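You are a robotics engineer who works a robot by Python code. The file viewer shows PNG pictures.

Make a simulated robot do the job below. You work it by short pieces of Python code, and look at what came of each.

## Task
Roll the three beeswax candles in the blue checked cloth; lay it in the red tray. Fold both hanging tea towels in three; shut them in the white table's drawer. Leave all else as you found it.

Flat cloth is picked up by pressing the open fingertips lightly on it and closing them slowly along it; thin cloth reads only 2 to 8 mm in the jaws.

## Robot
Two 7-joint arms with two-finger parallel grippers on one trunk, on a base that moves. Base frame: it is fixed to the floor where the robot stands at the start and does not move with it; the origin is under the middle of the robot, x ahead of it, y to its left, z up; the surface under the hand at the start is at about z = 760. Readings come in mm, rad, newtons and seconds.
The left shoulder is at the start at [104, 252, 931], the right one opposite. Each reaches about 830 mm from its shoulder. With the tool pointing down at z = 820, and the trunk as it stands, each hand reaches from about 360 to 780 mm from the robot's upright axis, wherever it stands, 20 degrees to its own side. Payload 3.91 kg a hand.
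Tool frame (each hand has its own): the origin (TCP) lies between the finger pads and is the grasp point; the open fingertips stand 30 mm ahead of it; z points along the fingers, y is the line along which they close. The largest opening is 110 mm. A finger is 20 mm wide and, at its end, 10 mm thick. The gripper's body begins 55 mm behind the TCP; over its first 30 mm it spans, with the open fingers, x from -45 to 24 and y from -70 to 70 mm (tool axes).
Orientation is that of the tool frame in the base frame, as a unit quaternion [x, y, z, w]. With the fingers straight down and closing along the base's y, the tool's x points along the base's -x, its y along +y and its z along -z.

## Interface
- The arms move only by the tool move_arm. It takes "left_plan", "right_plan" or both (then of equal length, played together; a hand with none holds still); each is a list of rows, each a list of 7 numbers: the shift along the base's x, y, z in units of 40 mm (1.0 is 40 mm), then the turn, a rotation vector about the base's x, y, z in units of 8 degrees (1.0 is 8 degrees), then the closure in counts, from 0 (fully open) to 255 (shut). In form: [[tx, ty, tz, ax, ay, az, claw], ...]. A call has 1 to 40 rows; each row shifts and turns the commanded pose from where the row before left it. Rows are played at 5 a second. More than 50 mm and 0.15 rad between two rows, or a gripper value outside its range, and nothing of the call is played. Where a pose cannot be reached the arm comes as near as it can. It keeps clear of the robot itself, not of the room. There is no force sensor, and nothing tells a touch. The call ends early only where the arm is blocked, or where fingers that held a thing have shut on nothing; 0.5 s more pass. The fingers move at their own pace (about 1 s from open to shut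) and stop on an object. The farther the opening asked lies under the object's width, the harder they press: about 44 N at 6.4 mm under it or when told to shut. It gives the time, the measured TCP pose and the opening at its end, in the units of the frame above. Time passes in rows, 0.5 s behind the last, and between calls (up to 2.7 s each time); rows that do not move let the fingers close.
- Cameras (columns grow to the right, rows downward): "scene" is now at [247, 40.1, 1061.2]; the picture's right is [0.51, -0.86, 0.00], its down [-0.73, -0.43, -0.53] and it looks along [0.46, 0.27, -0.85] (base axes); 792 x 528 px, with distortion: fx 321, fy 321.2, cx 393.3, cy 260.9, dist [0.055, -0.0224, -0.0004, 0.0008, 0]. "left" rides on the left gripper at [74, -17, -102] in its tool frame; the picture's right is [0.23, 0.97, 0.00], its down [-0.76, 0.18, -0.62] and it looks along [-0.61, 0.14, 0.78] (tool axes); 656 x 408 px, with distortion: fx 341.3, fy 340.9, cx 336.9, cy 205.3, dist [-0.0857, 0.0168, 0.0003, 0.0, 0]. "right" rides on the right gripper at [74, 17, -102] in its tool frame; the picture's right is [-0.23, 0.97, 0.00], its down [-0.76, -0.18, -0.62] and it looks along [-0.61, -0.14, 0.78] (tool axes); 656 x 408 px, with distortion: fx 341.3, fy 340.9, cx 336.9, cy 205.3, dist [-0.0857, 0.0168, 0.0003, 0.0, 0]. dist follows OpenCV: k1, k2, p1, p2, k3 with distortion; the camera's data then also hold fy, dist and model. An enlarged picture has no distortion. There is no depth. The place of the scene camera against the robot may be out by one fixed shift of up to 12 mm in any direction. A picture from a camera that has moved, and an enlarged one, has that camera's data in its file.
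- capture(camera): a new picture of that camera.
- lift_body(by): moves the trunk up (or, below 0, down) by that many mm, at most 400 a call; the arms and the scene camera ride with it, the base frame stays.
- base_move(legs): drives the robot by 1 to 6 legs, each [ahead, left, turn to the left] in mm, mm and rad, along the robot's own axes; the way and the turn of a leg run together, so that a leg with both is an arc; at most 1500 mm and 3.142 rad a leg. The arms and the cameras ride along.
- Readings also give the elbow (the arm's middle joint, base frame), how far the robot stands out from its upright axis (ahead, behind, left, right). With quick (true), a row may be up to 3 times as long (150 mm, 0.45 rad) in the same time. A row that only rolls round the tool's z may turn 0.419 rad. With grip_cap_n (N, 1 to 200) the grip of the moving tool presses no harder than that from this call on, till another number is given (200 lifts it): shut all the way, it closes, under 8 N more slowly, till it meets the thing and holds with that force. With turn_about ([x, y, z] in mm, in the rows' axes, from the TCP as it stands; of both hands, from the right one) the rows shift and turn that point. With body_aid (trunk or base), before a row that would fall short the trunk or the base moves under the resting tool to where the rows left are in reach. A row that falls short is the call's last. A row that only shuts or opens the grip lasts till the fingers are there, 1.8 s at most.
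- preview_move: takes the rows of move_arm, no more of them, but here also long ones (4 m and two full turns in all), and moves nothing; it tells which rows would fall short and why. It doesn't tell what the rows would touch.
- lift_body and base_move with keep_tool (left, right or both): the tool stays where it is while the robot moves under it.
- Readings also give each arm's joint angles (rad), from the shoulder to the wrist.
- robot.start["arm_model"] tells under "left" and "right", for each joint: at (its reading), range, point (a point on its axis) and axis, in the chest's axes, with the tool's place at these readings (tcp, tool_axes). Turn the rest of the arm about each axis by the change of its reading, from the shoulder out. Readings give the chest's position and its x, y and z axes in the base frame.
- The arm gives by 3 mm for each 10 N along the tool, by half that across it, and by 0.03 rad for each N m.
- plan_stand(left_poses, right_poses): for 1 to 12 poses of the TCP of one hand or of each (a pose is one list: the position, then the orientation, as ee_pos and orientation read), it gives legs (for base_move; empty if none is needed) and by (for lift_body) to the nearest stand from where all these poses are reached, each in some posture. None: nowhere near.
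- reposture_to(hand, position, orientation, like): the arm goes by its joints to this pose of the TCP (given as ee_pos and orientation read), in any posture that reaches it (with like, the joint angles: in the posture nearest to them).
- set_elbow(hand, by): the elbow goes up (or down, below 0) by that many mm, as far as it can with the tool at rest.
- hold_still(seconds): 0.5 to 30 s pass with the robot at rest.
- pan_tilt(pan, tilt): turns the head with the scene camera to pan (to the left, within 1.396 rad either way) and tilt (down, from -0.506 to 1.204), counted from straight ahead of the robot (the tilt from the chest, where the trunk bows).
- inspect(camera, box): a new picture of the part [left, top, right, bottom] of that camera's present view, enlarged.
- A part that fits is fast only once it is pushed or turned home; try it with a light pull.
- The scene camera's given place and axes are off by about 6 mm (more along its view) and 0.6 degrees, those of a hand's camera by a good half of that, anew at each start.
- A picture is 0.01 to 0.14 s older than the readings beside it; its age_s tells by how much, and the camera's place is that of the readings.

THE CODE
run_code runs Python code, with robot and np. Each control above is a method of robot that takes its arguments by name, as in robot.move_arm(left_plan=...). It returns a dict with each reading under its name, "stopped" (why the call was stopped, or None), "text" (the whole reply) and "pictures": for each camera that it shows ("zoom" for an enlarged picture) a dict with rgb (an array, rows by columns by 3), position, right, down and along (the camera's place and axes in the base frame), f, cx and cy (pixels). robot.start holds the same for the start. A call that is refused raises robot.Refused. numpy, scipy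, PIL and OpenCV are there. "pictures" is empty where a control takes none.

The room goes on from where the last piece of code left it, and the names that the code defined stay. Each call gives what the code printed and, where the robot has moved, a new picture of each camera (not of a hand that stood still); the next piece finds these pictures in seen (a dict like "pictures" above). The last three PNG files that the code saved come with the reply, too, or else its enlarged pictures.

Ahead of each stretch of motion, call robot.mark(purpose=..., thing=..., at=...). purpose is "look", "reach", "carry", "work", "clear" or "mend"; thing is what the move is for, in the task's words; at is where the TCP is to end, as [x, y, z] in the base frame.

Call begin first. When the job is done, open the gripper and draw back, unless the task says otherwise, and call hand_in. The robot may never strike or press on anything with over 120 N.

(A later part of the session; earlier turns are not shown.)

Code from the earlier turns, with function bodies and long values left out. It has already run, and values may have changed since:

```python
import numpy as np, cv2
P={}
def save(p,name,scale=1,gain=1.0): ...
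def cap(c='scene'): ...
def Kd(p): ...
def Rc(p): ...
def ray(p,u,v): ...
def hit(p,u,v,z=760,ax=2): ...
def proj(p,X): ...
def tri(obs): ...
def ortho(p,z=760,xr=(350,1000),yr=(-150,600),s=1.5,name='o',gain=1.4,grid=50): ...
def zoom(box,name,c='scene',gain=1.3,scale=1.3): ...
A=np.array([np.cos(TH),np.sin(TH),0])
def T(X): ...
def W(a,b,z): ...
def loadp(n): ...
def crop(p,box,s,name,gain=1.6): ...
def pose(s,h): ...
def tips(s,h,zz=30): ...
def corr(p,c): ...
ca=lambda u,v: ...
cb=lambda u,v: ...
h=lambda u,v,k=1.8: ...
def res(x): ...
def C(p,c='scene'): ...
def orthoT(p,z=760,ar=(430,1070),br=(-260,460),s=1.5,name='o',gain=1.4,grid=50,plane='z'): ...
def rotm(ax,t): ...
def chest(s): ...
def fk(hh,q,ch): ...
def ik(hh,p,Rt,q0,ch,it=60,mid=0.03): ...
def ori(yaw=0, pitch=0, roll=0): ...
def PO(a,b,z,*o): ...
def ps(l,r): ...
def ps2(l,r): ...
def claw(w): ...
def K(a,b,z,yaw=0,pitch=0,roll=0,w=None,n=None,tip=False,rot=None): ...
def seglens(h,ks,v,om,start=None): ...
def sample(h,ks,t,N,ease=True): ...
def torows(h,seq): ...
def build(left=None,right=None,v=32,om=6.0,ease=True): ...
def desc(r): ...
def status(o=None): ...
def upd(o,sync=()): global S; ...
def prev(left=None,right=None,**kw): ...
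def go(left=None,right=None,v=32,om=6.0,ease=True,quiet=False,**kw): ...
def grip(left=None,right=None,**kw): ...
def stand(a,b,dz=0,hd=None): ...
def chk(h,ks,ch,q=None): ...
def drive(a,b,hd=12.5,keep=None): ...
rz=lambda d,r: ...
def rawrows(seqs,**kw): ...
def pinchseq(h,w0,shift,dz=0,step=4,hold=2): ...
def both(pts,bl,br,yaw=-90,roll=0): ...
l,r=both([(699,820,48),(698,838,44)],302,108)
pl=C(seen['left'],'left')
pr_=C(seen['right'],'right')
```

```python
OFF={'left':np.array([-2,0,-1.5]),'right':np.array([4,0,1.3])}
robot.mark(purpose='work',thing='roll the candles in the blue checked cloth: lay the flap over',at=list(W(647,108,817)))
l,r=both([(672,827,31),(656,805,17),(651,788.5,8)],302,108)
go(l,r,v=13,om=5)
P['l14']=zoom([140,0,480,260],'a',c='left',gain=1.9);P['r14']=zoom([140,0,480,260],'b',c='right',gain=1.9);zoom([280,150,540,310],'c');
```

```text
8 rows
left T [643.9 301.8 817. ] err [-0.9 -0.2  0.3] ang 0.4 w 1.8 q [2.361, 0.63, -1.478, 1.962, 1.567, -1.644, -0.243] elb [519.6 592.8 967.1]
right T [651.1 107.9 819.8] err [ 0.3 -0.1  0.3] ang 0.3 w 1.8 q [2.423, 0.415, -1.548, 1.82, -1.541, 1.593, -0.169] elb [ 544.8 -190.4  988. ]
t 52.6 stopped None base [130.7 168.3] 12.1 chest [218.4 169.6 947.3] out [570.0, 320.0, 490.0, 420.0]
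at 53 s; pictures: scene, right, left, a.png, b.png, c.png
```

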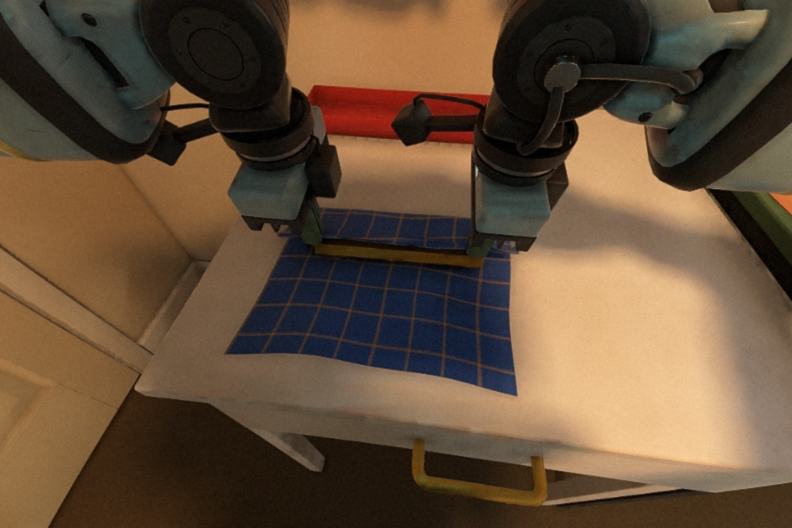

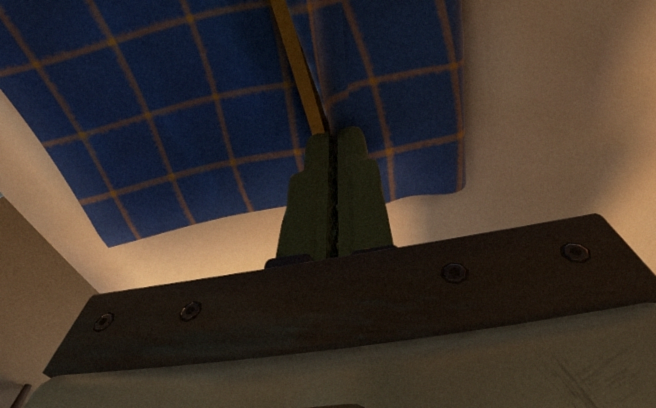

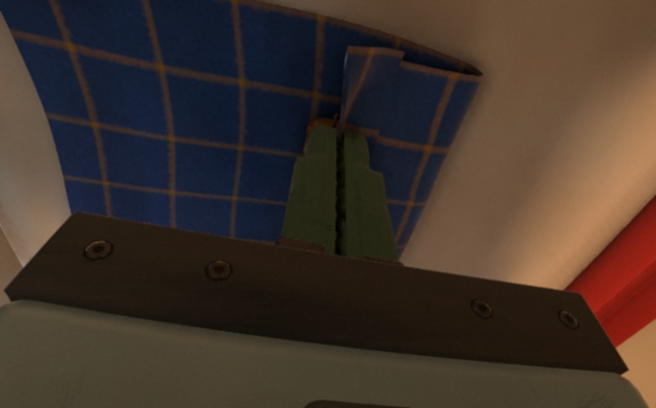

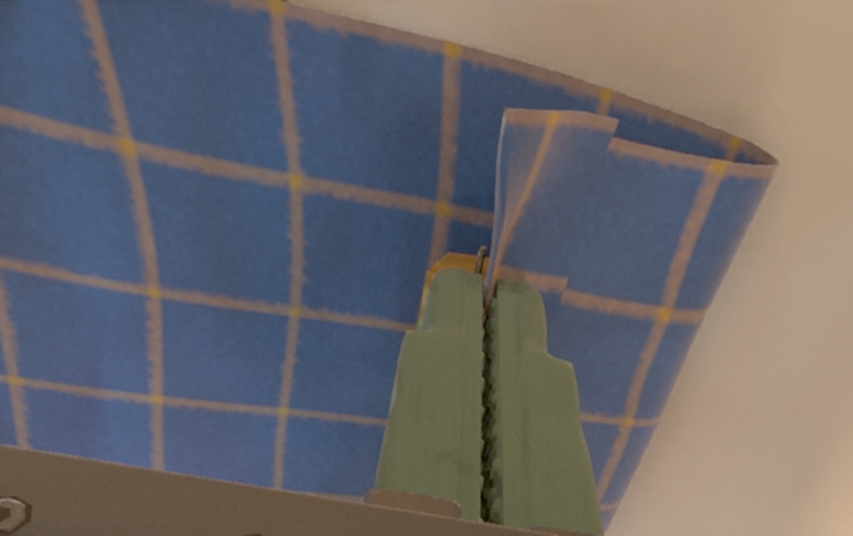

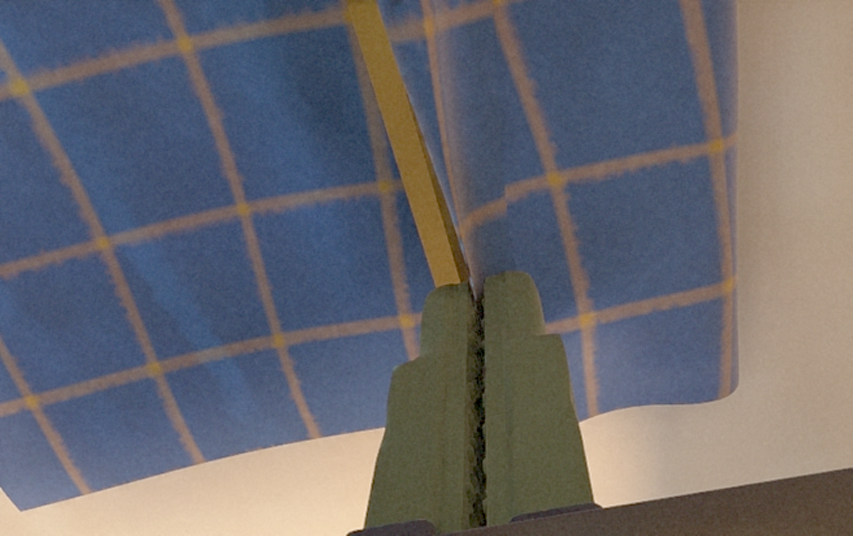

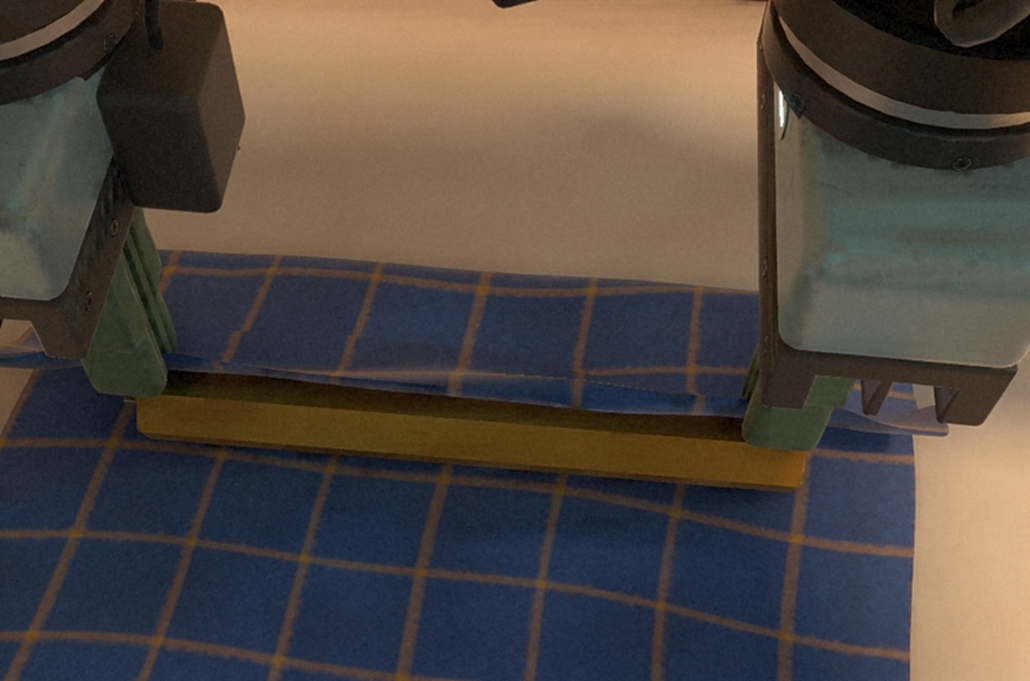

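```python
l,r=both([(650,784.5,2,dict(n=2)),(642,784,0,dict(w=16,n=2)),(630,782,0,dict(w=20,n=2)),(617,774,0,dict(w=24,n=2)),(600,772,0,dict(n=2)),(560,790,0,dict(n=2)),(532,786,0,dict(n=2))],302,108)
l[-1]=K(533,305,785,-90,tip=True,n=2); r[-1]=K(530,110,788,-90,tip=True,n=2)
prev(l,r)
go(l,r)
P['s15']=cap();P['l15']=cap('left');P['r15']=cap('right')
orthoT(C(P['l15'],'left'),z=760,ar=(460,720),br=(220,400),s=3,name='a',grid=10,gain=1.8)
orthoT(C(P['r15'],'right'),z=762,ar=(460,720),br=(20,200),s=3,name='b',grid=10,gain=1.8)
zoom([280,150,540,310],'c');
```

```text
14 rows: every row is in reach
14 rows
left T [532.7 305.9 815.3] err [-0.3  0.9  0.3] ang 0.3 w 23.8 q [2.354, 0.696, -1.433, 2.265, 1.754, -1.674, 0.014] elb [507.4 611.6 966.9]
right T [529.6 109.9 817.6] err [-0.4 -0.1 -0.4] ang 0.4 w 24.5 q [2.426, 0.442, -1.504, 2.143, -1.37, 1.604, 0.138] elb [ 540.7 -198.5  991. ]
t 55.9 stopped None base [130.7 168.4] 12.1 chest [218.1 169.6 948.6] out [480.0, 320.0, 510.0, 430.0]
at 56 s; pictures: scene, right, left, a.png, b.png, c.png
```

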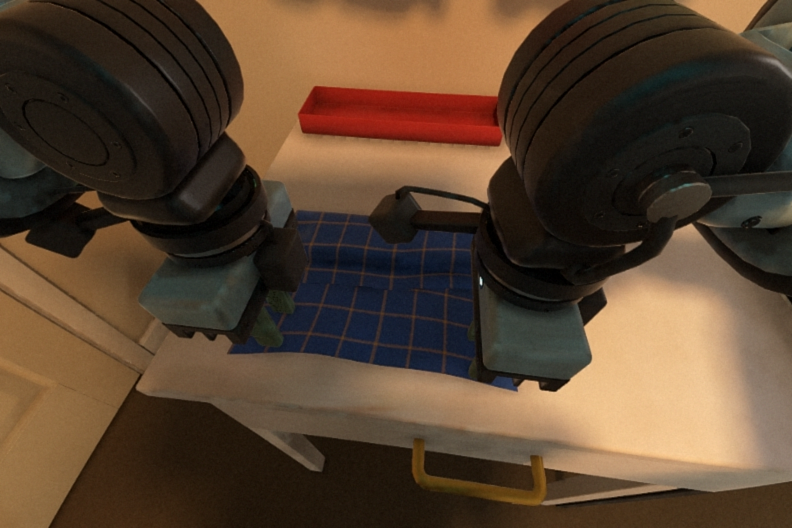

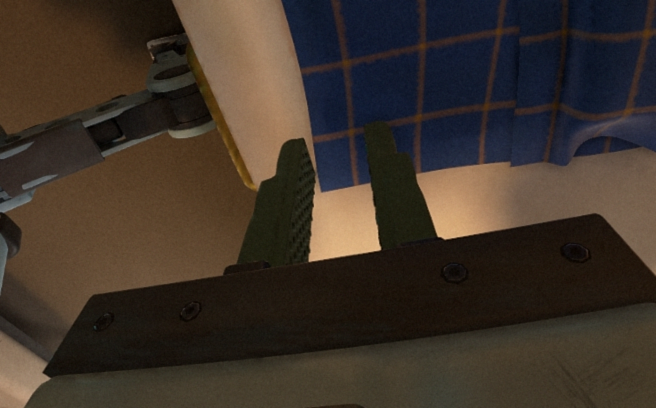

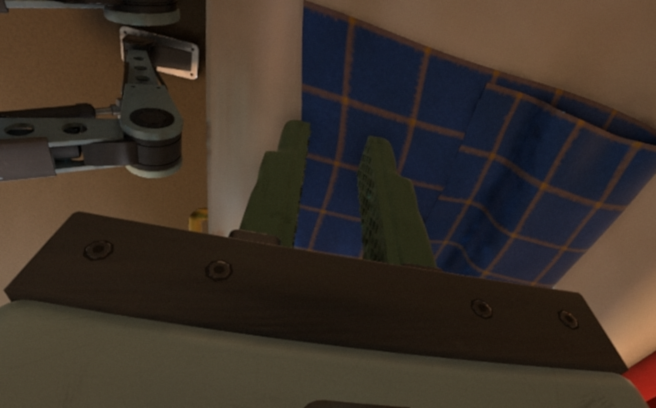

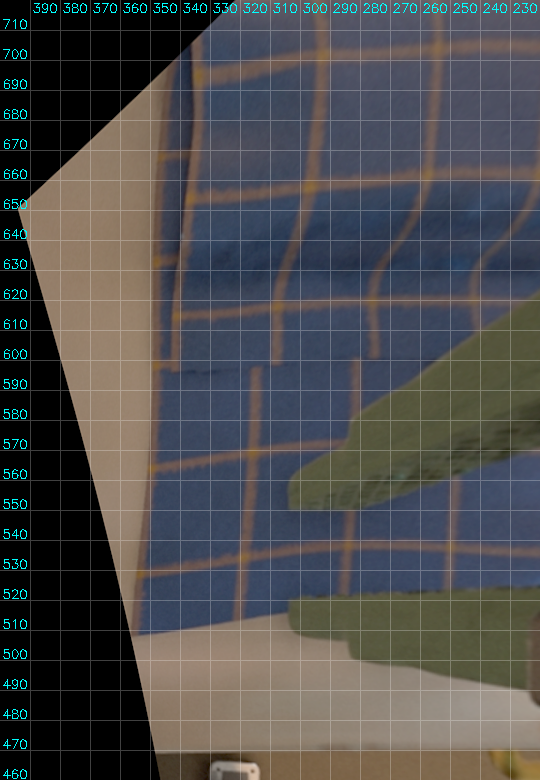

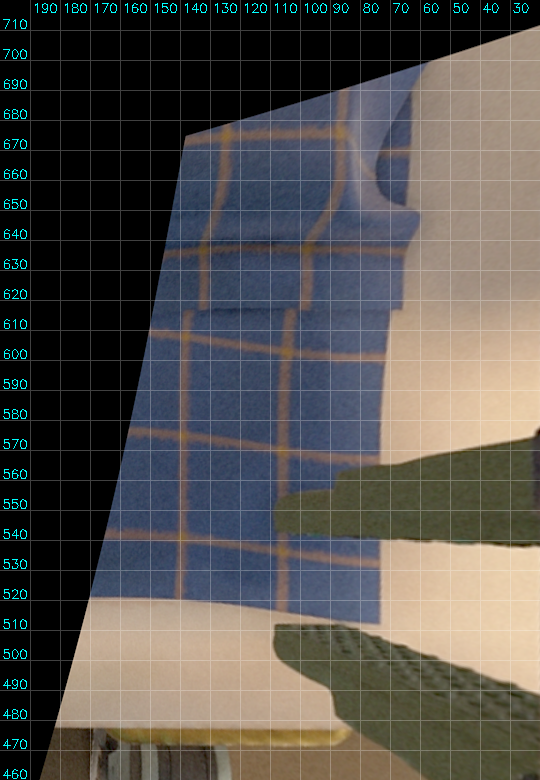

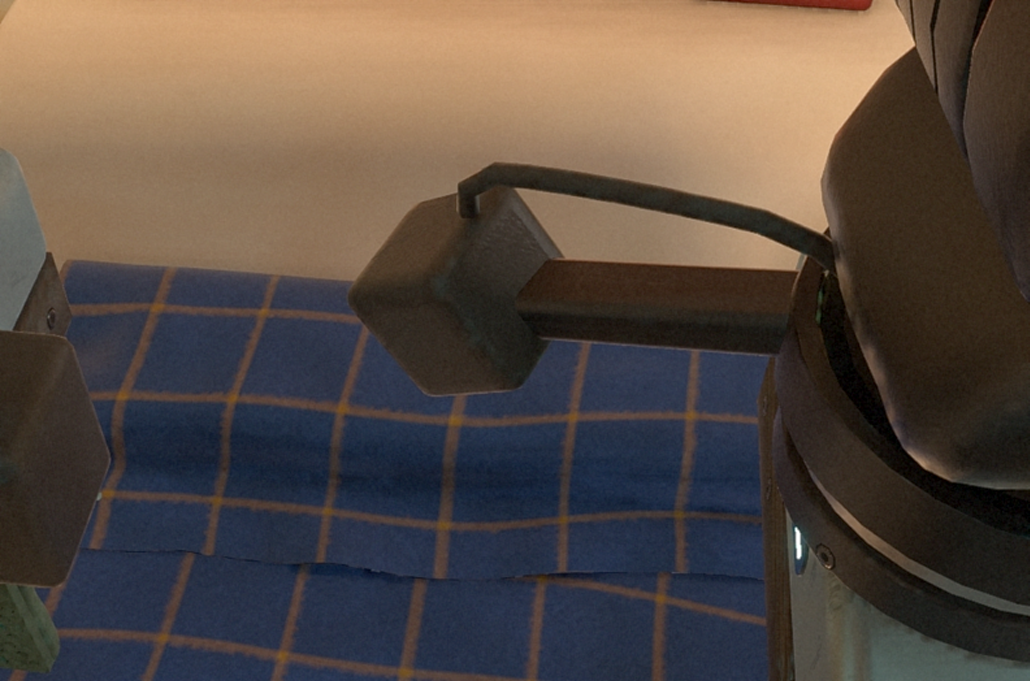

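```python
robot.mark(purpose='reach',thing='near hem of the blue checked cloth',at=list(W(536,110,790)))
go([K(533.5,305,766,-90,tip=True),K(533.5,305,757.8,-90,tip=True,n=2)],[K(536,110,768,-90,tip=True),K(536,110,760.5,-90,tip=True,n=2)],v=12)
```

```text
4 rows
left T [532.8 305.6 789.4] err [-0.7  0.6  1.6] ang 0.3 w 23.8 q [2.304, 0.7, -1.468, 2.281, 1.681, -1.648, 0.014] elb [507.7 612.5 951.9]
right T [536.6 109.8 790.9] err [ 0.6 -0.2  0.4] ang 0.2 w 24.5 q [2.393, 0.443, -1.56, 2.136, -1.433, 1.562, 0.12] elb [ 542.7 -199.1  979.1]
t 57.2 stopped None base [130.7 168.4] 12.1 chest [217.8 169.6 948.5] out [480.0, 320.0, 510.0, 420.0]
at 57 s; pictures: scene, right, left
```

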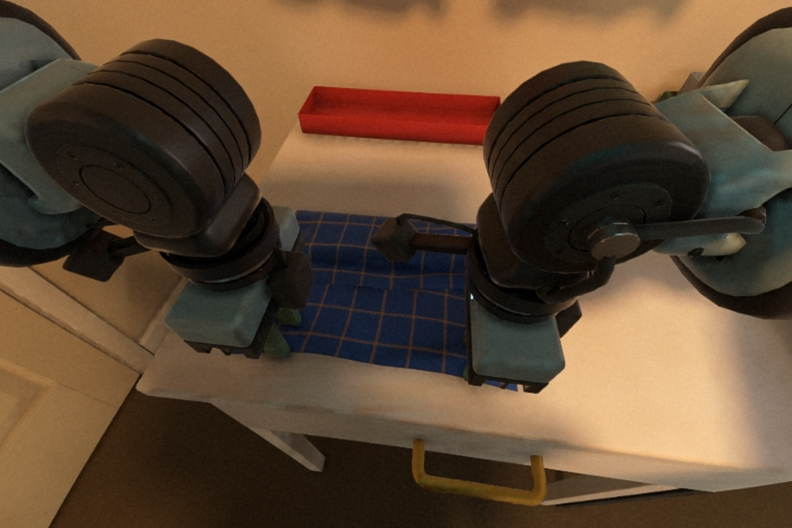

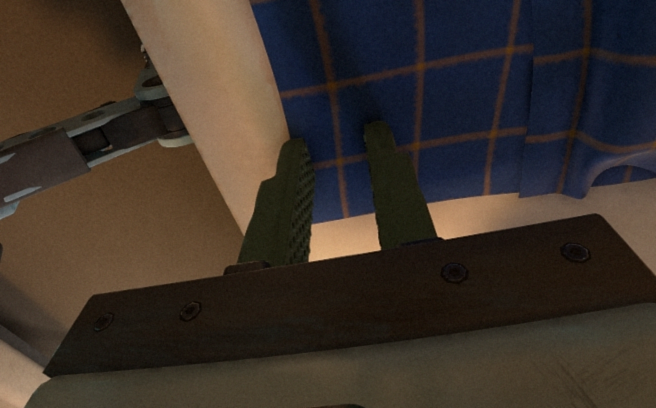

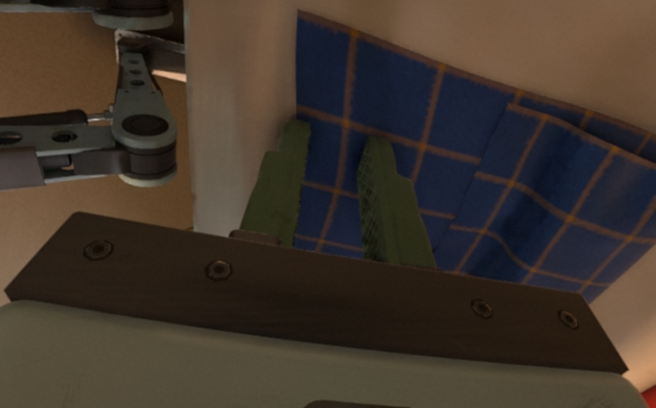

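```python
zoom([240,80,420,200],'a',c='left',gain=1.9);zoom([240,80,420,200],'b',c='right',gain=1.9);
```

```text
at 57 s; pictures: a.png, b.png
```

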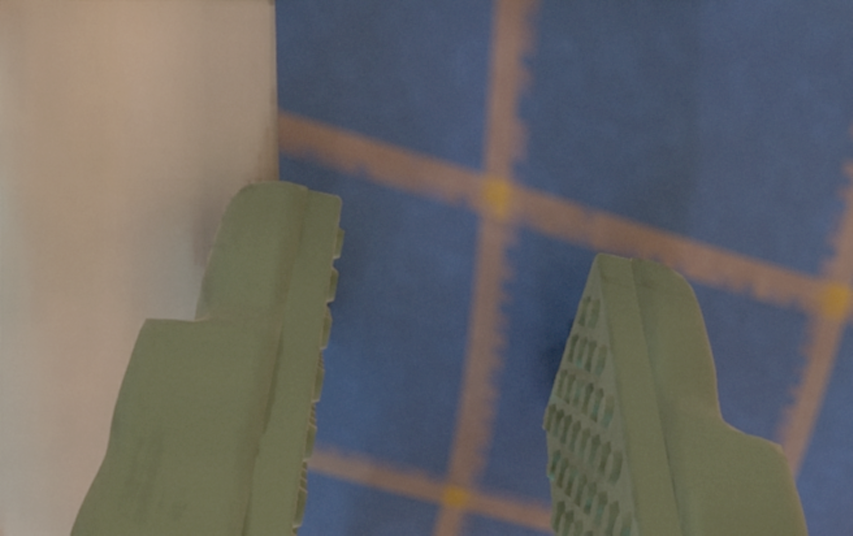

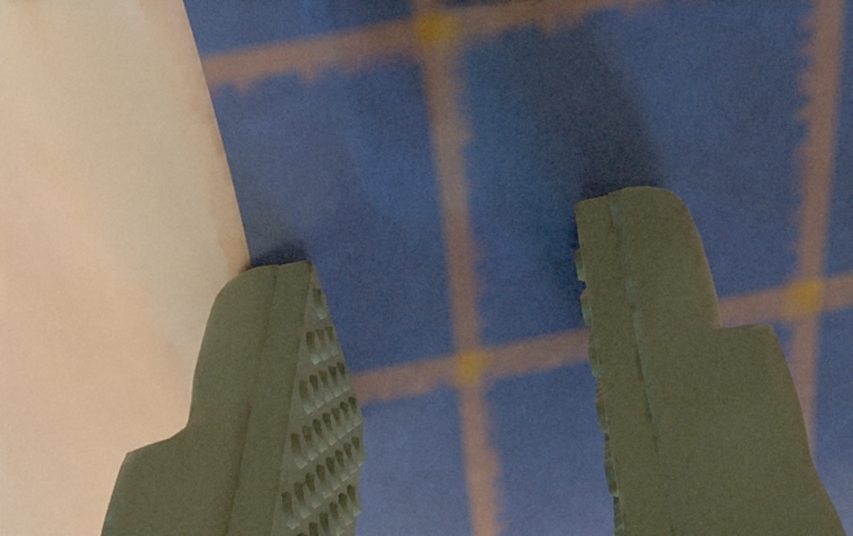

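```python
robot.mark(purpose='work',thing='roll the candles in the blue checked cloth: near hem up and over',at=list(W(655,110,905)))
rawrows(dict(left=pinchseq('left',24,11*A,dz=-0.2),right=pinchseq('right',24,11*A,dz=-1.4)),grip_cap_n=30)
OFF={'left':np.array([-1.5,0,-1.0]),'right':np.array([2.5,0,1.0])}
l,r=both([(552,785,0),(580,826,0),(622,848,0),(648,876,0)],305,110)
go(l,r,v=16,om=5)
P['s16']=cap();P['l16']=cap('left');P['r16']=cap('right')
save(P['l16'],'a',1.5,1.8);save(P['r16'],'b',1.5,1.8);zoom([280,150,540,330],'c');
```

```text
left T [543.6 305.7 789.3] err [-0.9  0.7  1.7] ang 0.2 w 0.0 q [2.299, 0.696, -1.468, 2.243, 1.677, -1.651, -0.019] elb [508.5 611.5 950.9]
right T [547.1 109.9 791.2] err [ 0.1 -0.1  2.1] ang 0.3 w 1.8 q [2.386, 0.445, -1.559, 2.101, -1.435, 1.566, 0.082] elb [ 542.5 -199.1  977.1]
t 59.3 stopped None base [130.7 168.3] 12.1 chest [217.5 169.7 948.5] out [480.0, 320.0, 510.0, 420.0]
11 rows
left T [646.5 305.9 905.4] err [0.  0.9 0.4] ang 0.3 w 0.0 q [2.531, 0.576, -1.454, 1.752, 1.854, -1.784, -0.351] elb [ 516.9  576.6 1020.8]
right T [650.6 109.6 907. ] err [ 0.1 -0.4 -0. ] ang 0.3 w 1.8 q [2.536, 0.358, -1.459, 1.613, -1.293, 1.761, -0.276] elb [ 540.8 -172.  1030.2]
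t 62.0 stopped None base [130.7 168.4] 12.1 chest [217.9 169.7 949.7] out [570.0, 320.0, 470.0, 400.0]
at 62 s; pictures: scene, right, left, a.png, b.png, c.png
```

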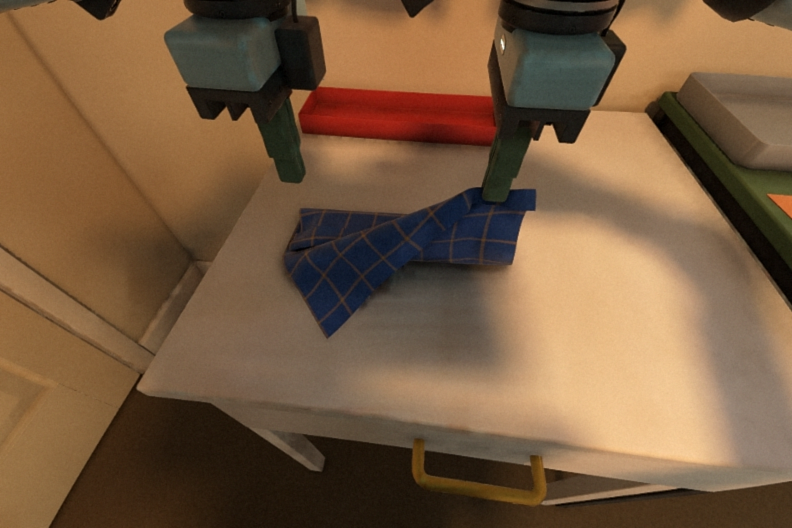

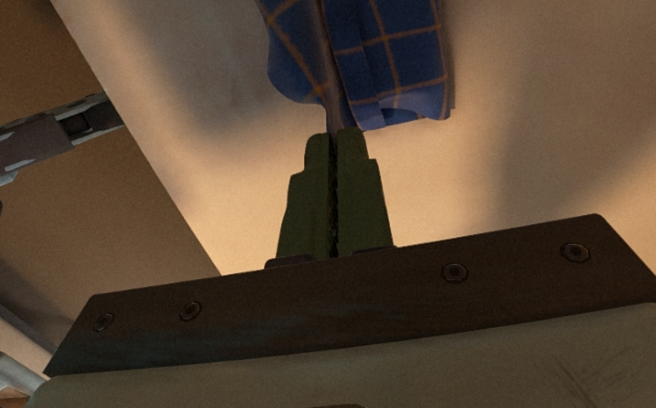

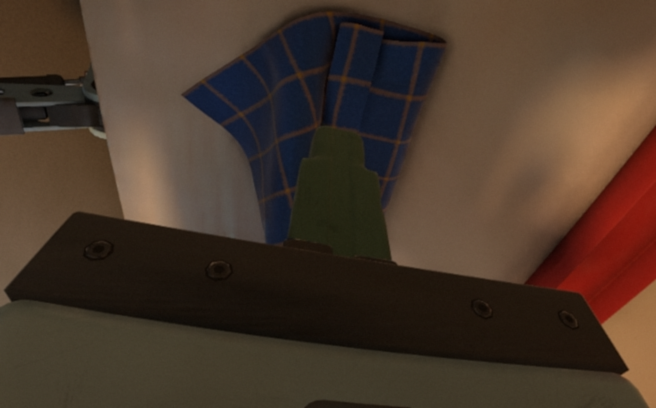

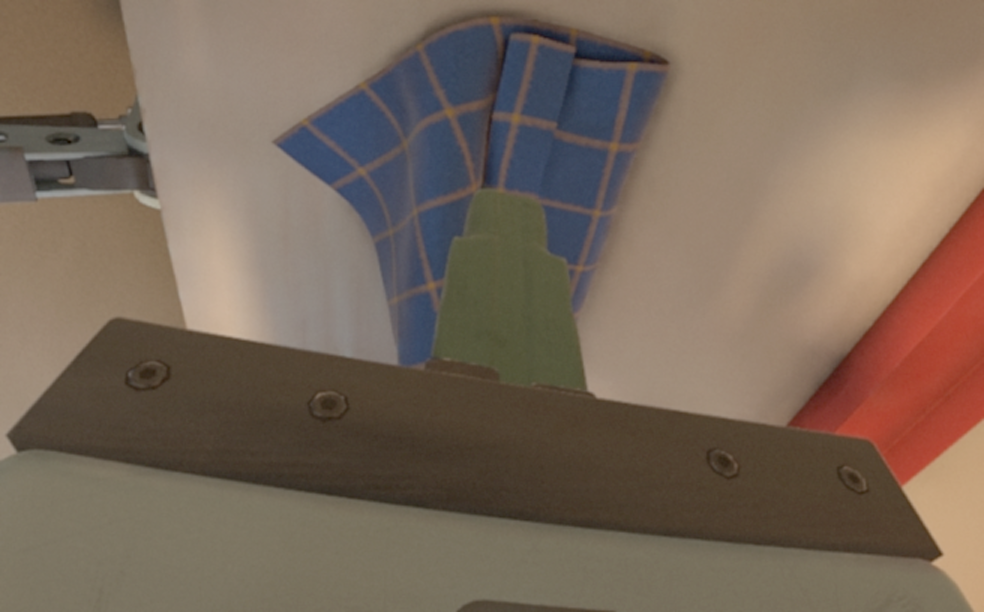

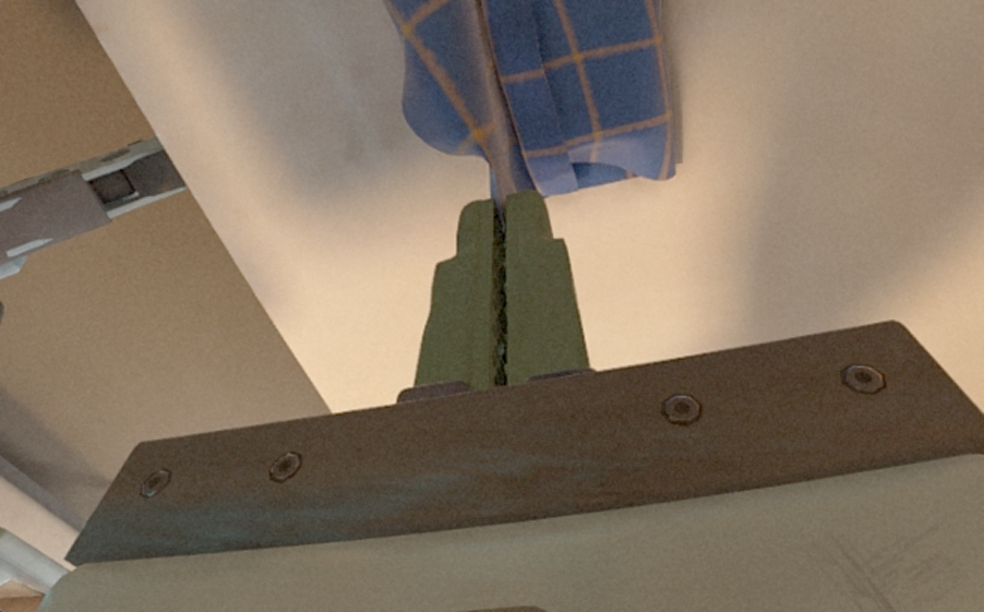

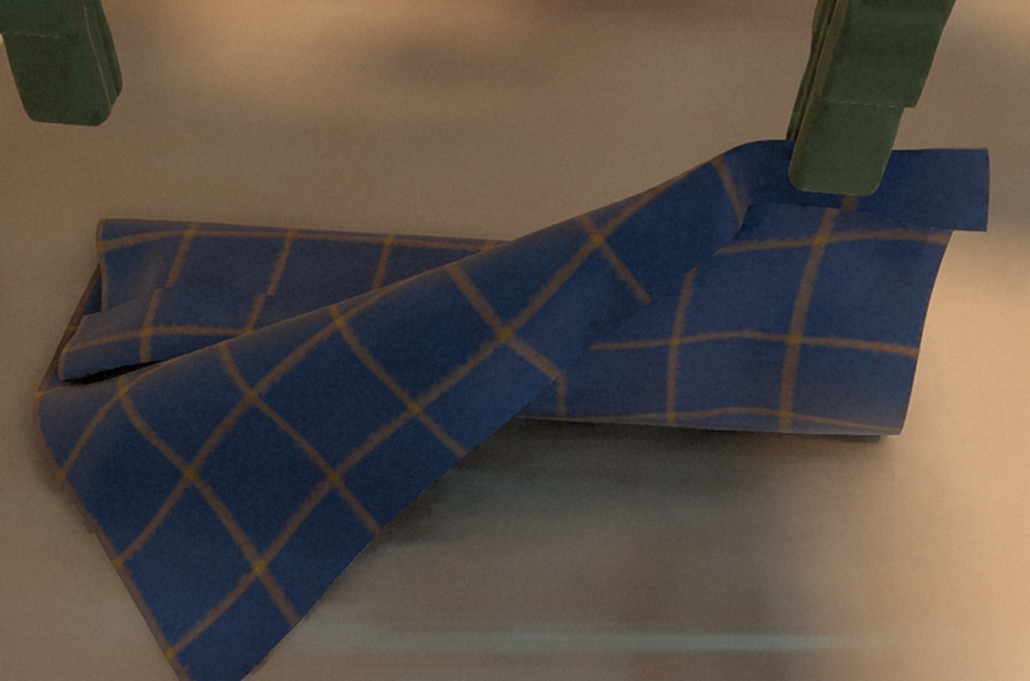

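```python
orthoT(C(P['l16'],'left'),z=760,ar=(500,780),br=(180,400),s=3.5,name='a',grid=10,gain=1.8)
orthoT(C(P['s16']),z=760,ar=(500,820),br=(20,400),s=3,name='b',grid=20,gain=1.8)
orthoT(C(P['r16'],'right'),z=775,ar=(560,780),br=(20,220),s=3.5,name='c',grid=10,gain=1.8)
zs=robot.inspect(camera='scene',box=[270,190,450,350])['pictures']['zoom']
zl=robot.inspect(camera='left',box=[170,0,470,250])['pictures']['zoom']
P['zs16']=zs;P['zl16']=zl
```

```text
at 62 s; pictures: a.png, b.png, c.png
```

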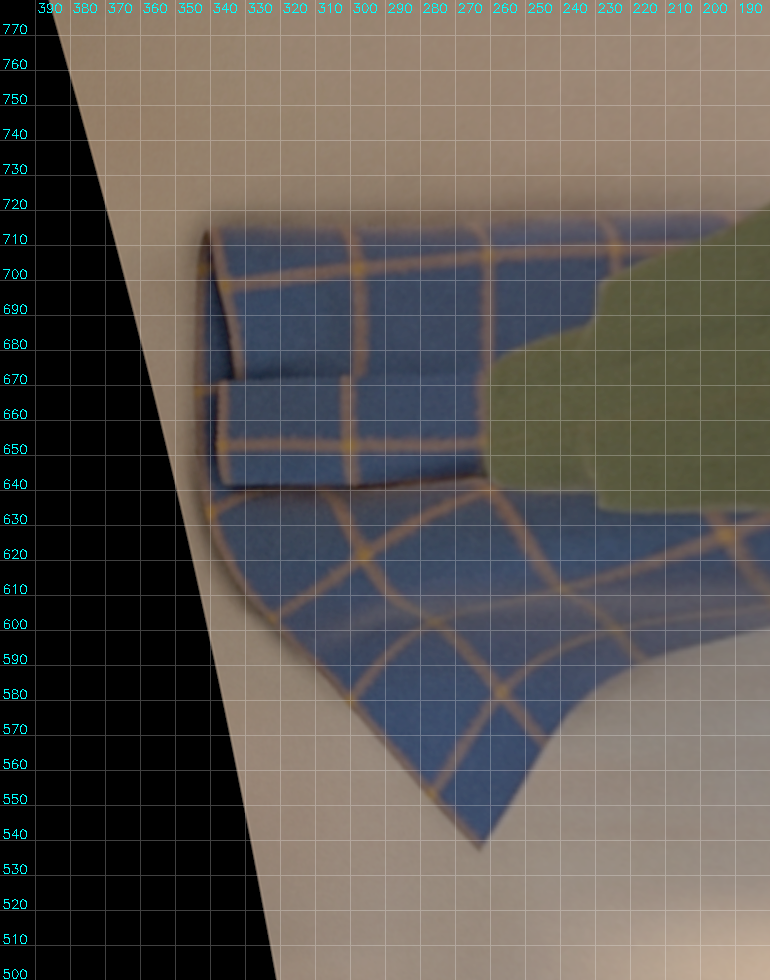

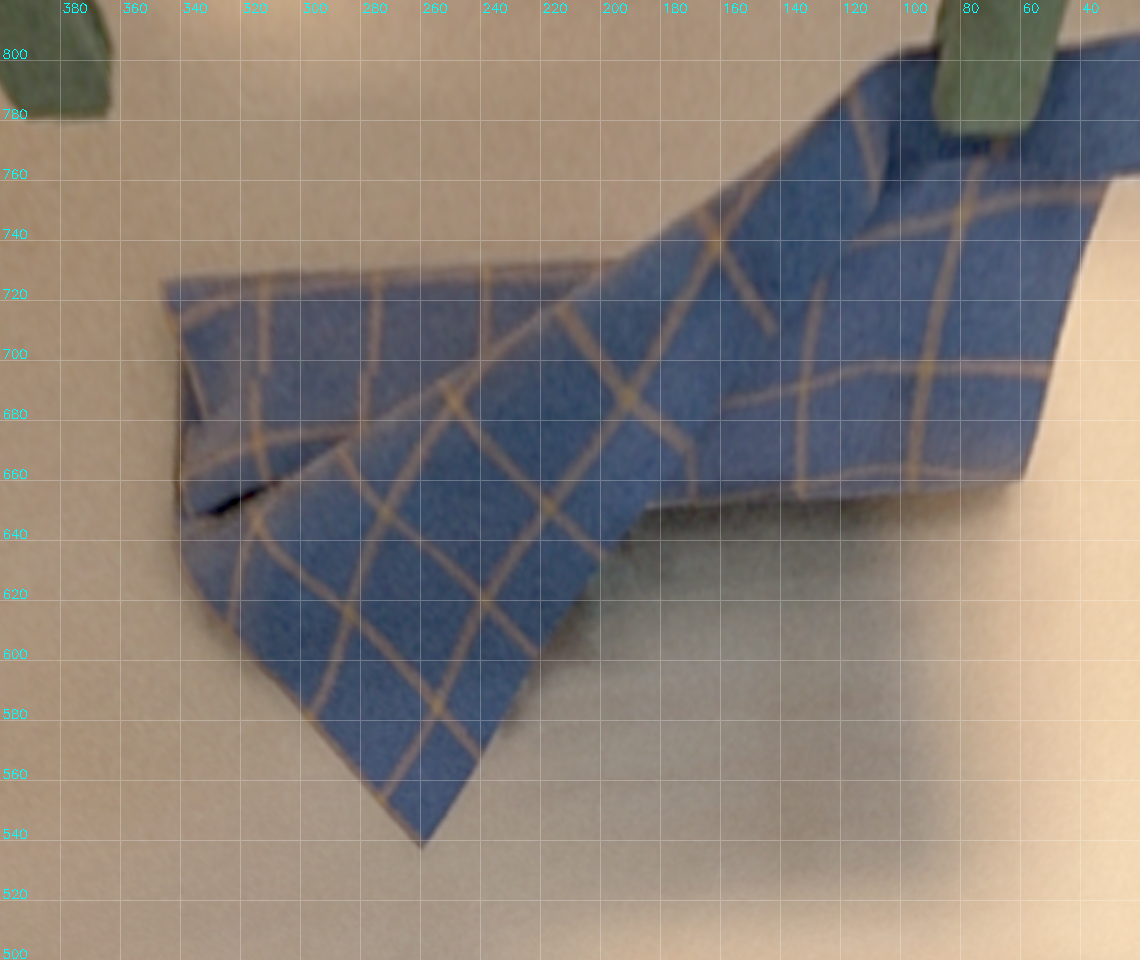

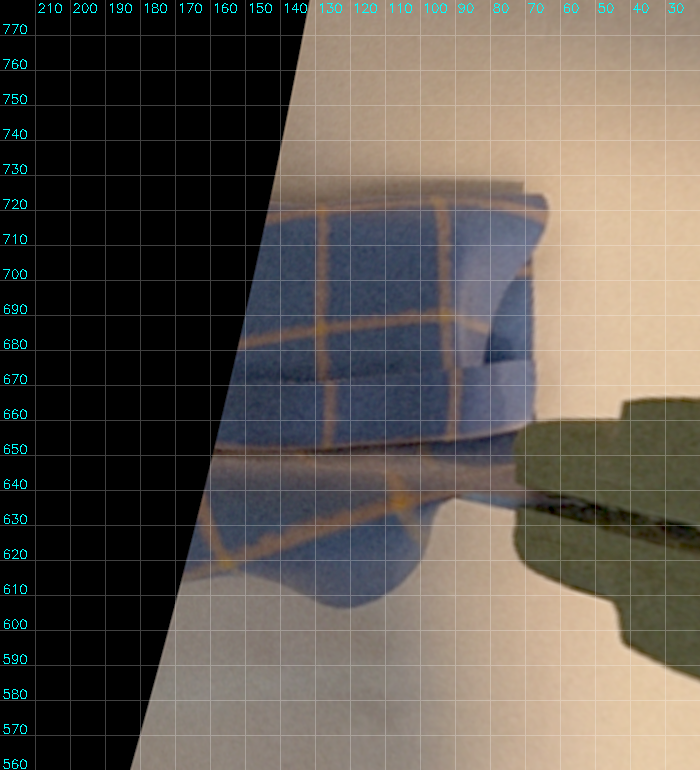

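```python
save(zs,'a',1.3,1.7);save(zl,'b',1.5,1.7); print(zs['rgb'].shape,zl['rgb'].shape)
```

```text
(524, 792, 3) (412, 656, 3)
at 62 s; pictures: a.png, b.png
```

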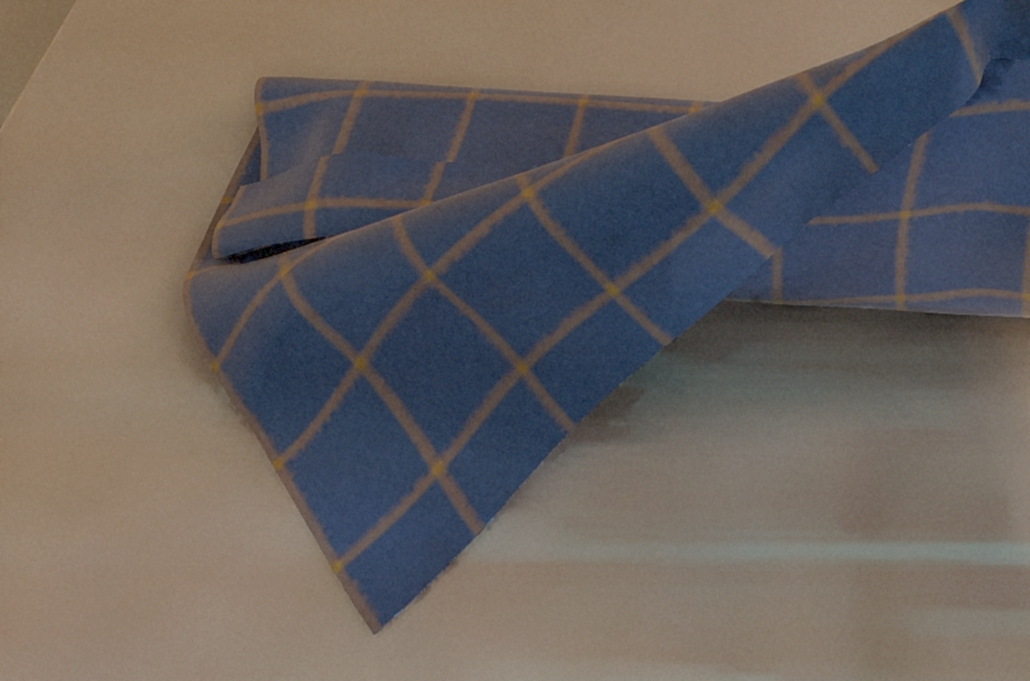

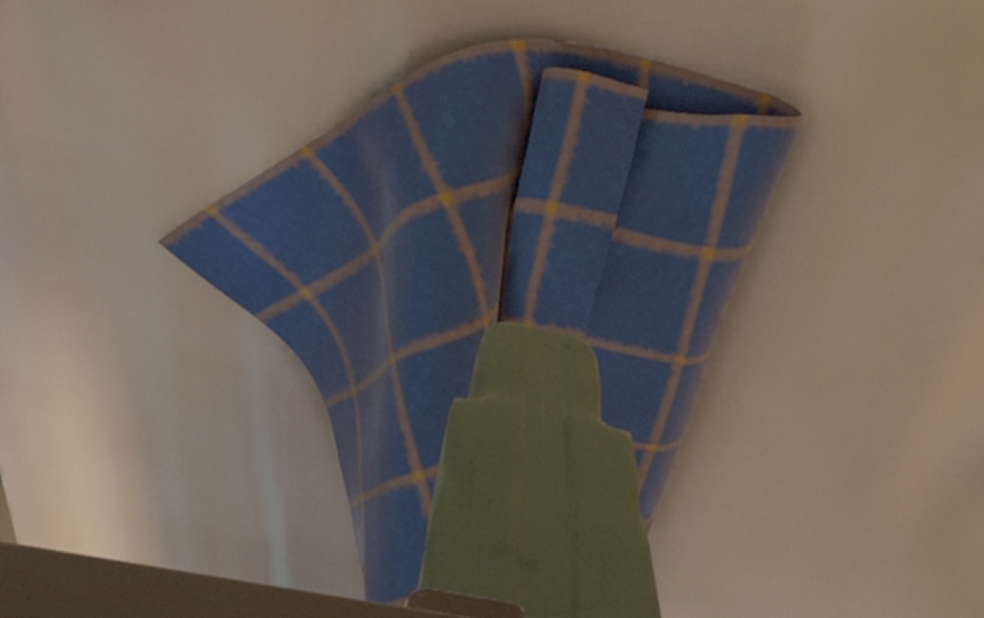

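```python
zs_,zl_=C(zs),C(zl,'left')
for n,a_,b_ in [('leg hem',(617,222),(334,154)),('l18',(552,209),(311,204)),('l86',(708,254),(357,94)),('l86b',(679,360),(471,98)),('corner',(158,242),(377,634))]:
    X,e=tri([(zl_,a_[0]/1.5,a_[1]/1.5),(zs_,b_[0]/1.3,b_[1]/1.3)]); print(n,T(X),e)
robot.mark(purpose='mend',thing='blue checked cloth: flap folded back',at=list(W(664,213,830)))
l=[K(660,290,868,-60,tip=True,w=30),K(668,250,840,-25,tip=True,w=70),K(666,213,800,0,tip=True,w=95)]
r=[K(610,110,852,-90,0,14,tip=True),K(577,110,820,-90,0,27,tip=True),K(560,110,786,-90,0,35,tip=True)]
prev(l,r); go(l,r,v=24,om=7)
P['s17']=cap();P['l17']=cap('left');P['r17']=cap('right')
orthoT(C(P['l17'],'left'),z=783,ar=(560,740),br=(60,380),s=3.2,name='a',grid=10,gain=1.8);zoom([260,170,540,370],'c');
```

```text
leg hem [671.9 304.5 780.6] [7.2, 7.7]
l18 [652.5 304.9 781. ] [4.4, 4.7]
l86 [698.6 303.1 781.3] [3.3, 3.4]
l86b [702.3 268.3 779.9] [3.3, 3.8]
corner [536.7 259.9 756.8] [3.2, 4.3]
15 rows: every row is in reach
14 rows
left T [665.7 213.5 829.9] err [-0.3  0.5 -0.1] ang 0.2 w 95.0 q [2.501, 0.328, -1.639, 1.614, 1.801, -1.571, 1.281] elb [ 550.2  499.9 1012.1]
right T [559.9  92.5 810.3] err [-0.1 -0.3 -0.3] ang 0.3 w 1.8 q [2.142, 0.833, -1.337, 2.238, -1.433, 1.133, -0.192] elb [ 477.2 -309.6  914.8]
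t 65.6 stopped None base [130.7 168.4] 12.1 chest [218.1 169.7 948.4] out [580.0, 320.0, 390.0, 550.0]
at 66 s; pictures: scene, right, left, a.png, c.png
```

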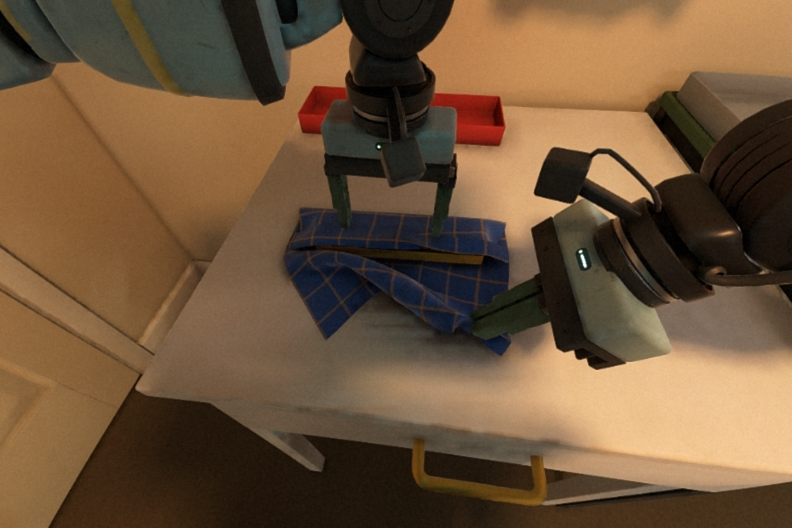

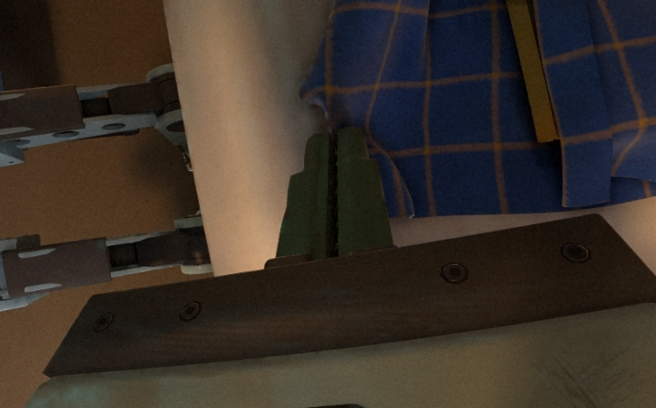

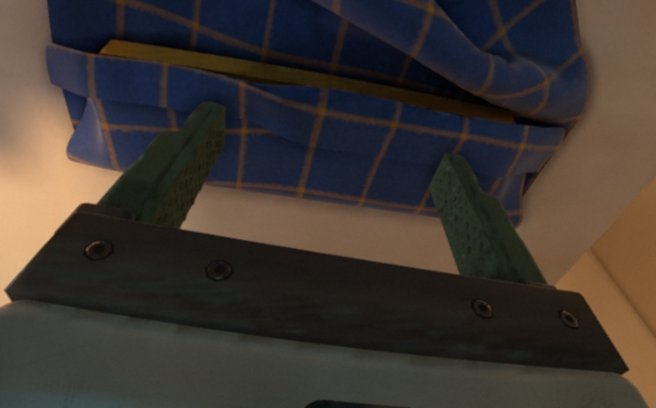

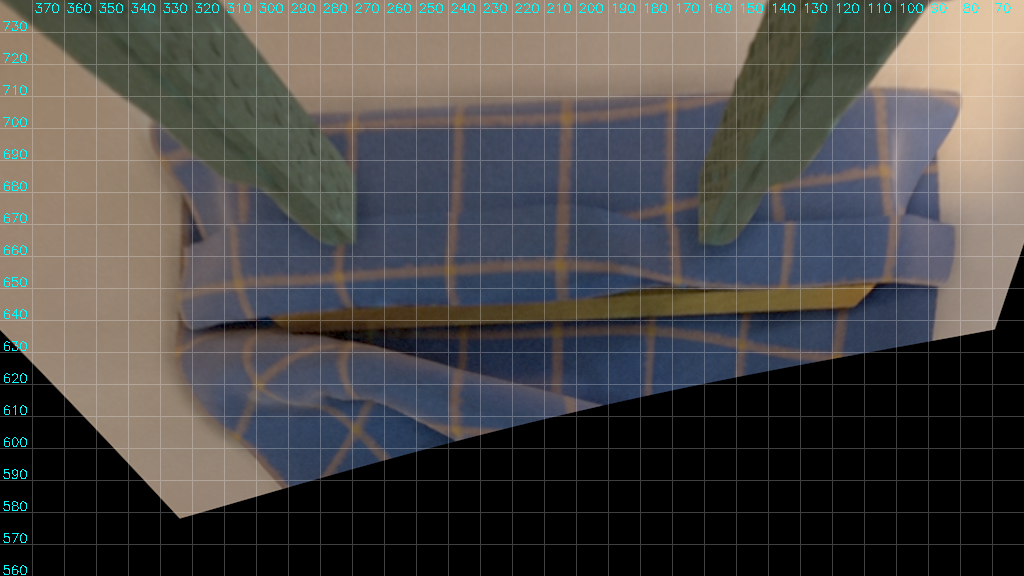

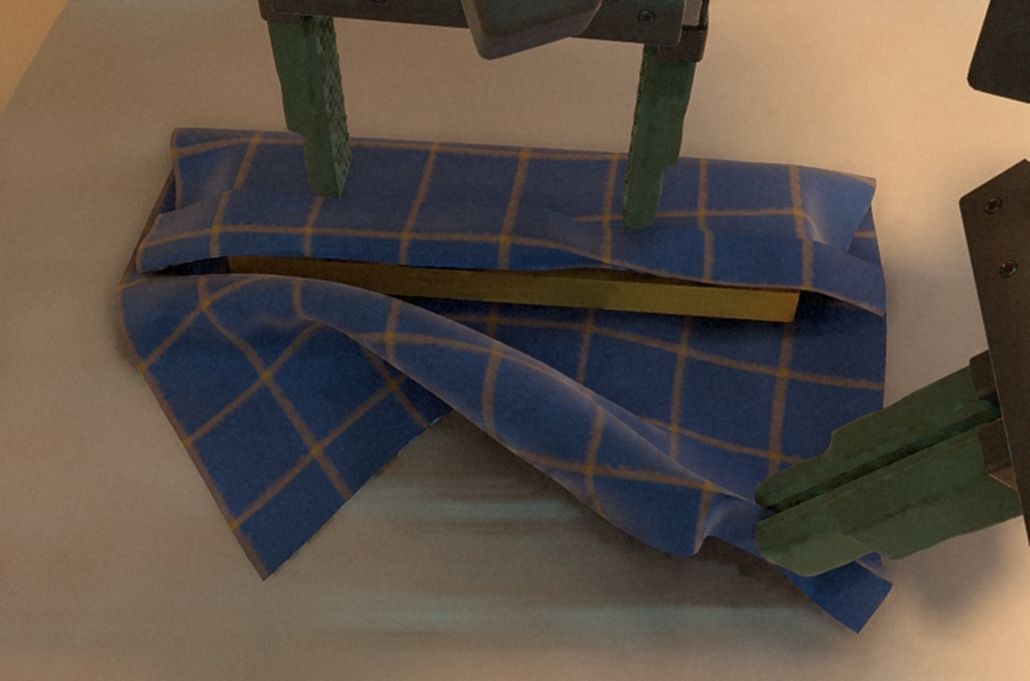

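```python
go(left=[K(666,213,783.5,0,tip=True)],v=8)
P['l18']=zoom([120,40,560,260],'a',c='left',gain=1.8)
```

```text
3 rows
left T [665.5 213.1 814.1] err [-0.5  0.1  0.6] ang 0.2 w 95.0 q [2.494, 0.328, -1.674, 1.627, 1.792, -1.534, 1.283] elb [ 551.3  499.5 1009. ]
right T [560.2  92.3 810.7] err [ 0.2 -0.4  0.1] ang 0.3 w 1.8 q [2.145, 0.833, -1.337, 2.238, -1.429, 1.134, -0.192] elb [ 477.2 -309.6  914.8]
t 66.6 stopped None base [130.7 168.4] 12.1 chest [218.1 169.7 947.9] out [580.0, 320.0, 390.0, 550.0]
at 67 s; pictures: scene, left, a.png
```

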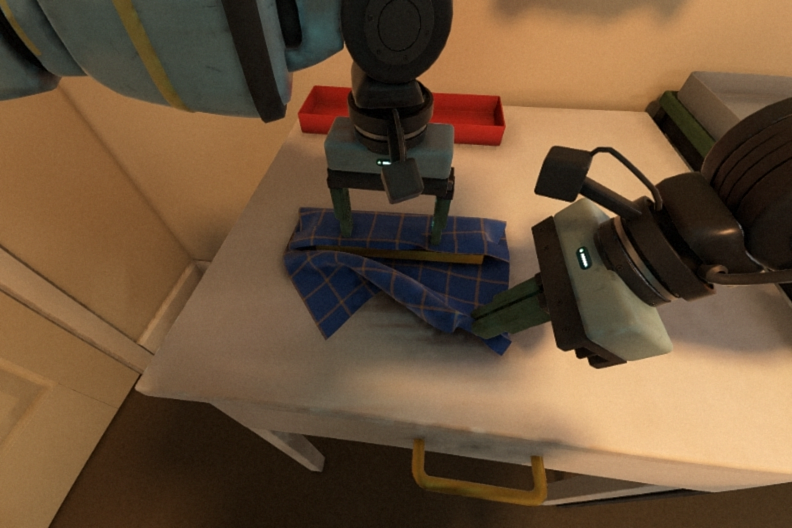

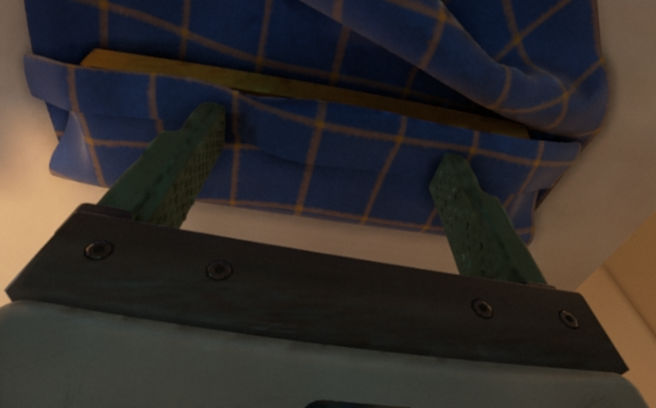

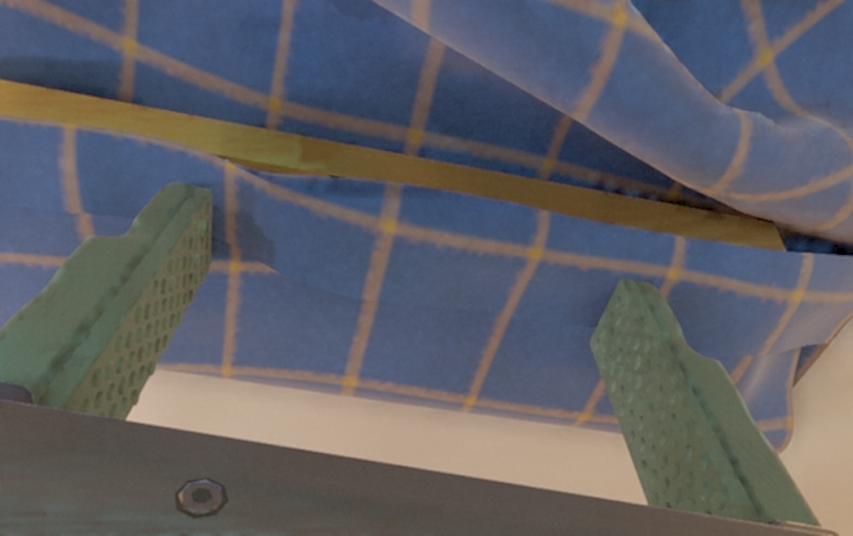

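```python
go(left=[K(645,213,783.0,0,tip=True,n=3),K(630,213,781.5,0,tip=True,n=2),K(618,213,778,0,tip=True,n=2),K(605,222,800,-8,tip=True,w=85,n=2),K(572,262,800,-45,tip=True,w=36,n=6)])
P['s19']=cap();P['l19']=cap('left')
orthoT(C(P['l19'],'left'),z=760,ar=(500,700),br=(140,380),s=4,name='a',grid=10,gain=1.8);zoom([260,170,540,370],'c');
```

```text
15 rows
left T [571.2 262.8 829.2] err [-0.8  0.8 -0.8] ang 0.4 w 36.4 q [2.494, 0.548, -1.564, 2.063, 1.808, -1.587, 0.735] elb [ 525.6  568.6 1006. ]
right T [560.3  92.3 810.5] err [ 0.3 -0.5 -0.1] ang 0.3 w 1.8 q [2.143, 0.833, -1.337, 2.238, -1.429, 1.134, -0.192] elb [ 477.2 -309.6  914.8]
t 70.0 stopped None base [130.7 168.4] 12.1 chest [218.4 169.7 947.6] out [500.0, 320.0, 460.0, 550.0]
at 70 s; pictures: scene, left, a.png, c.png
```

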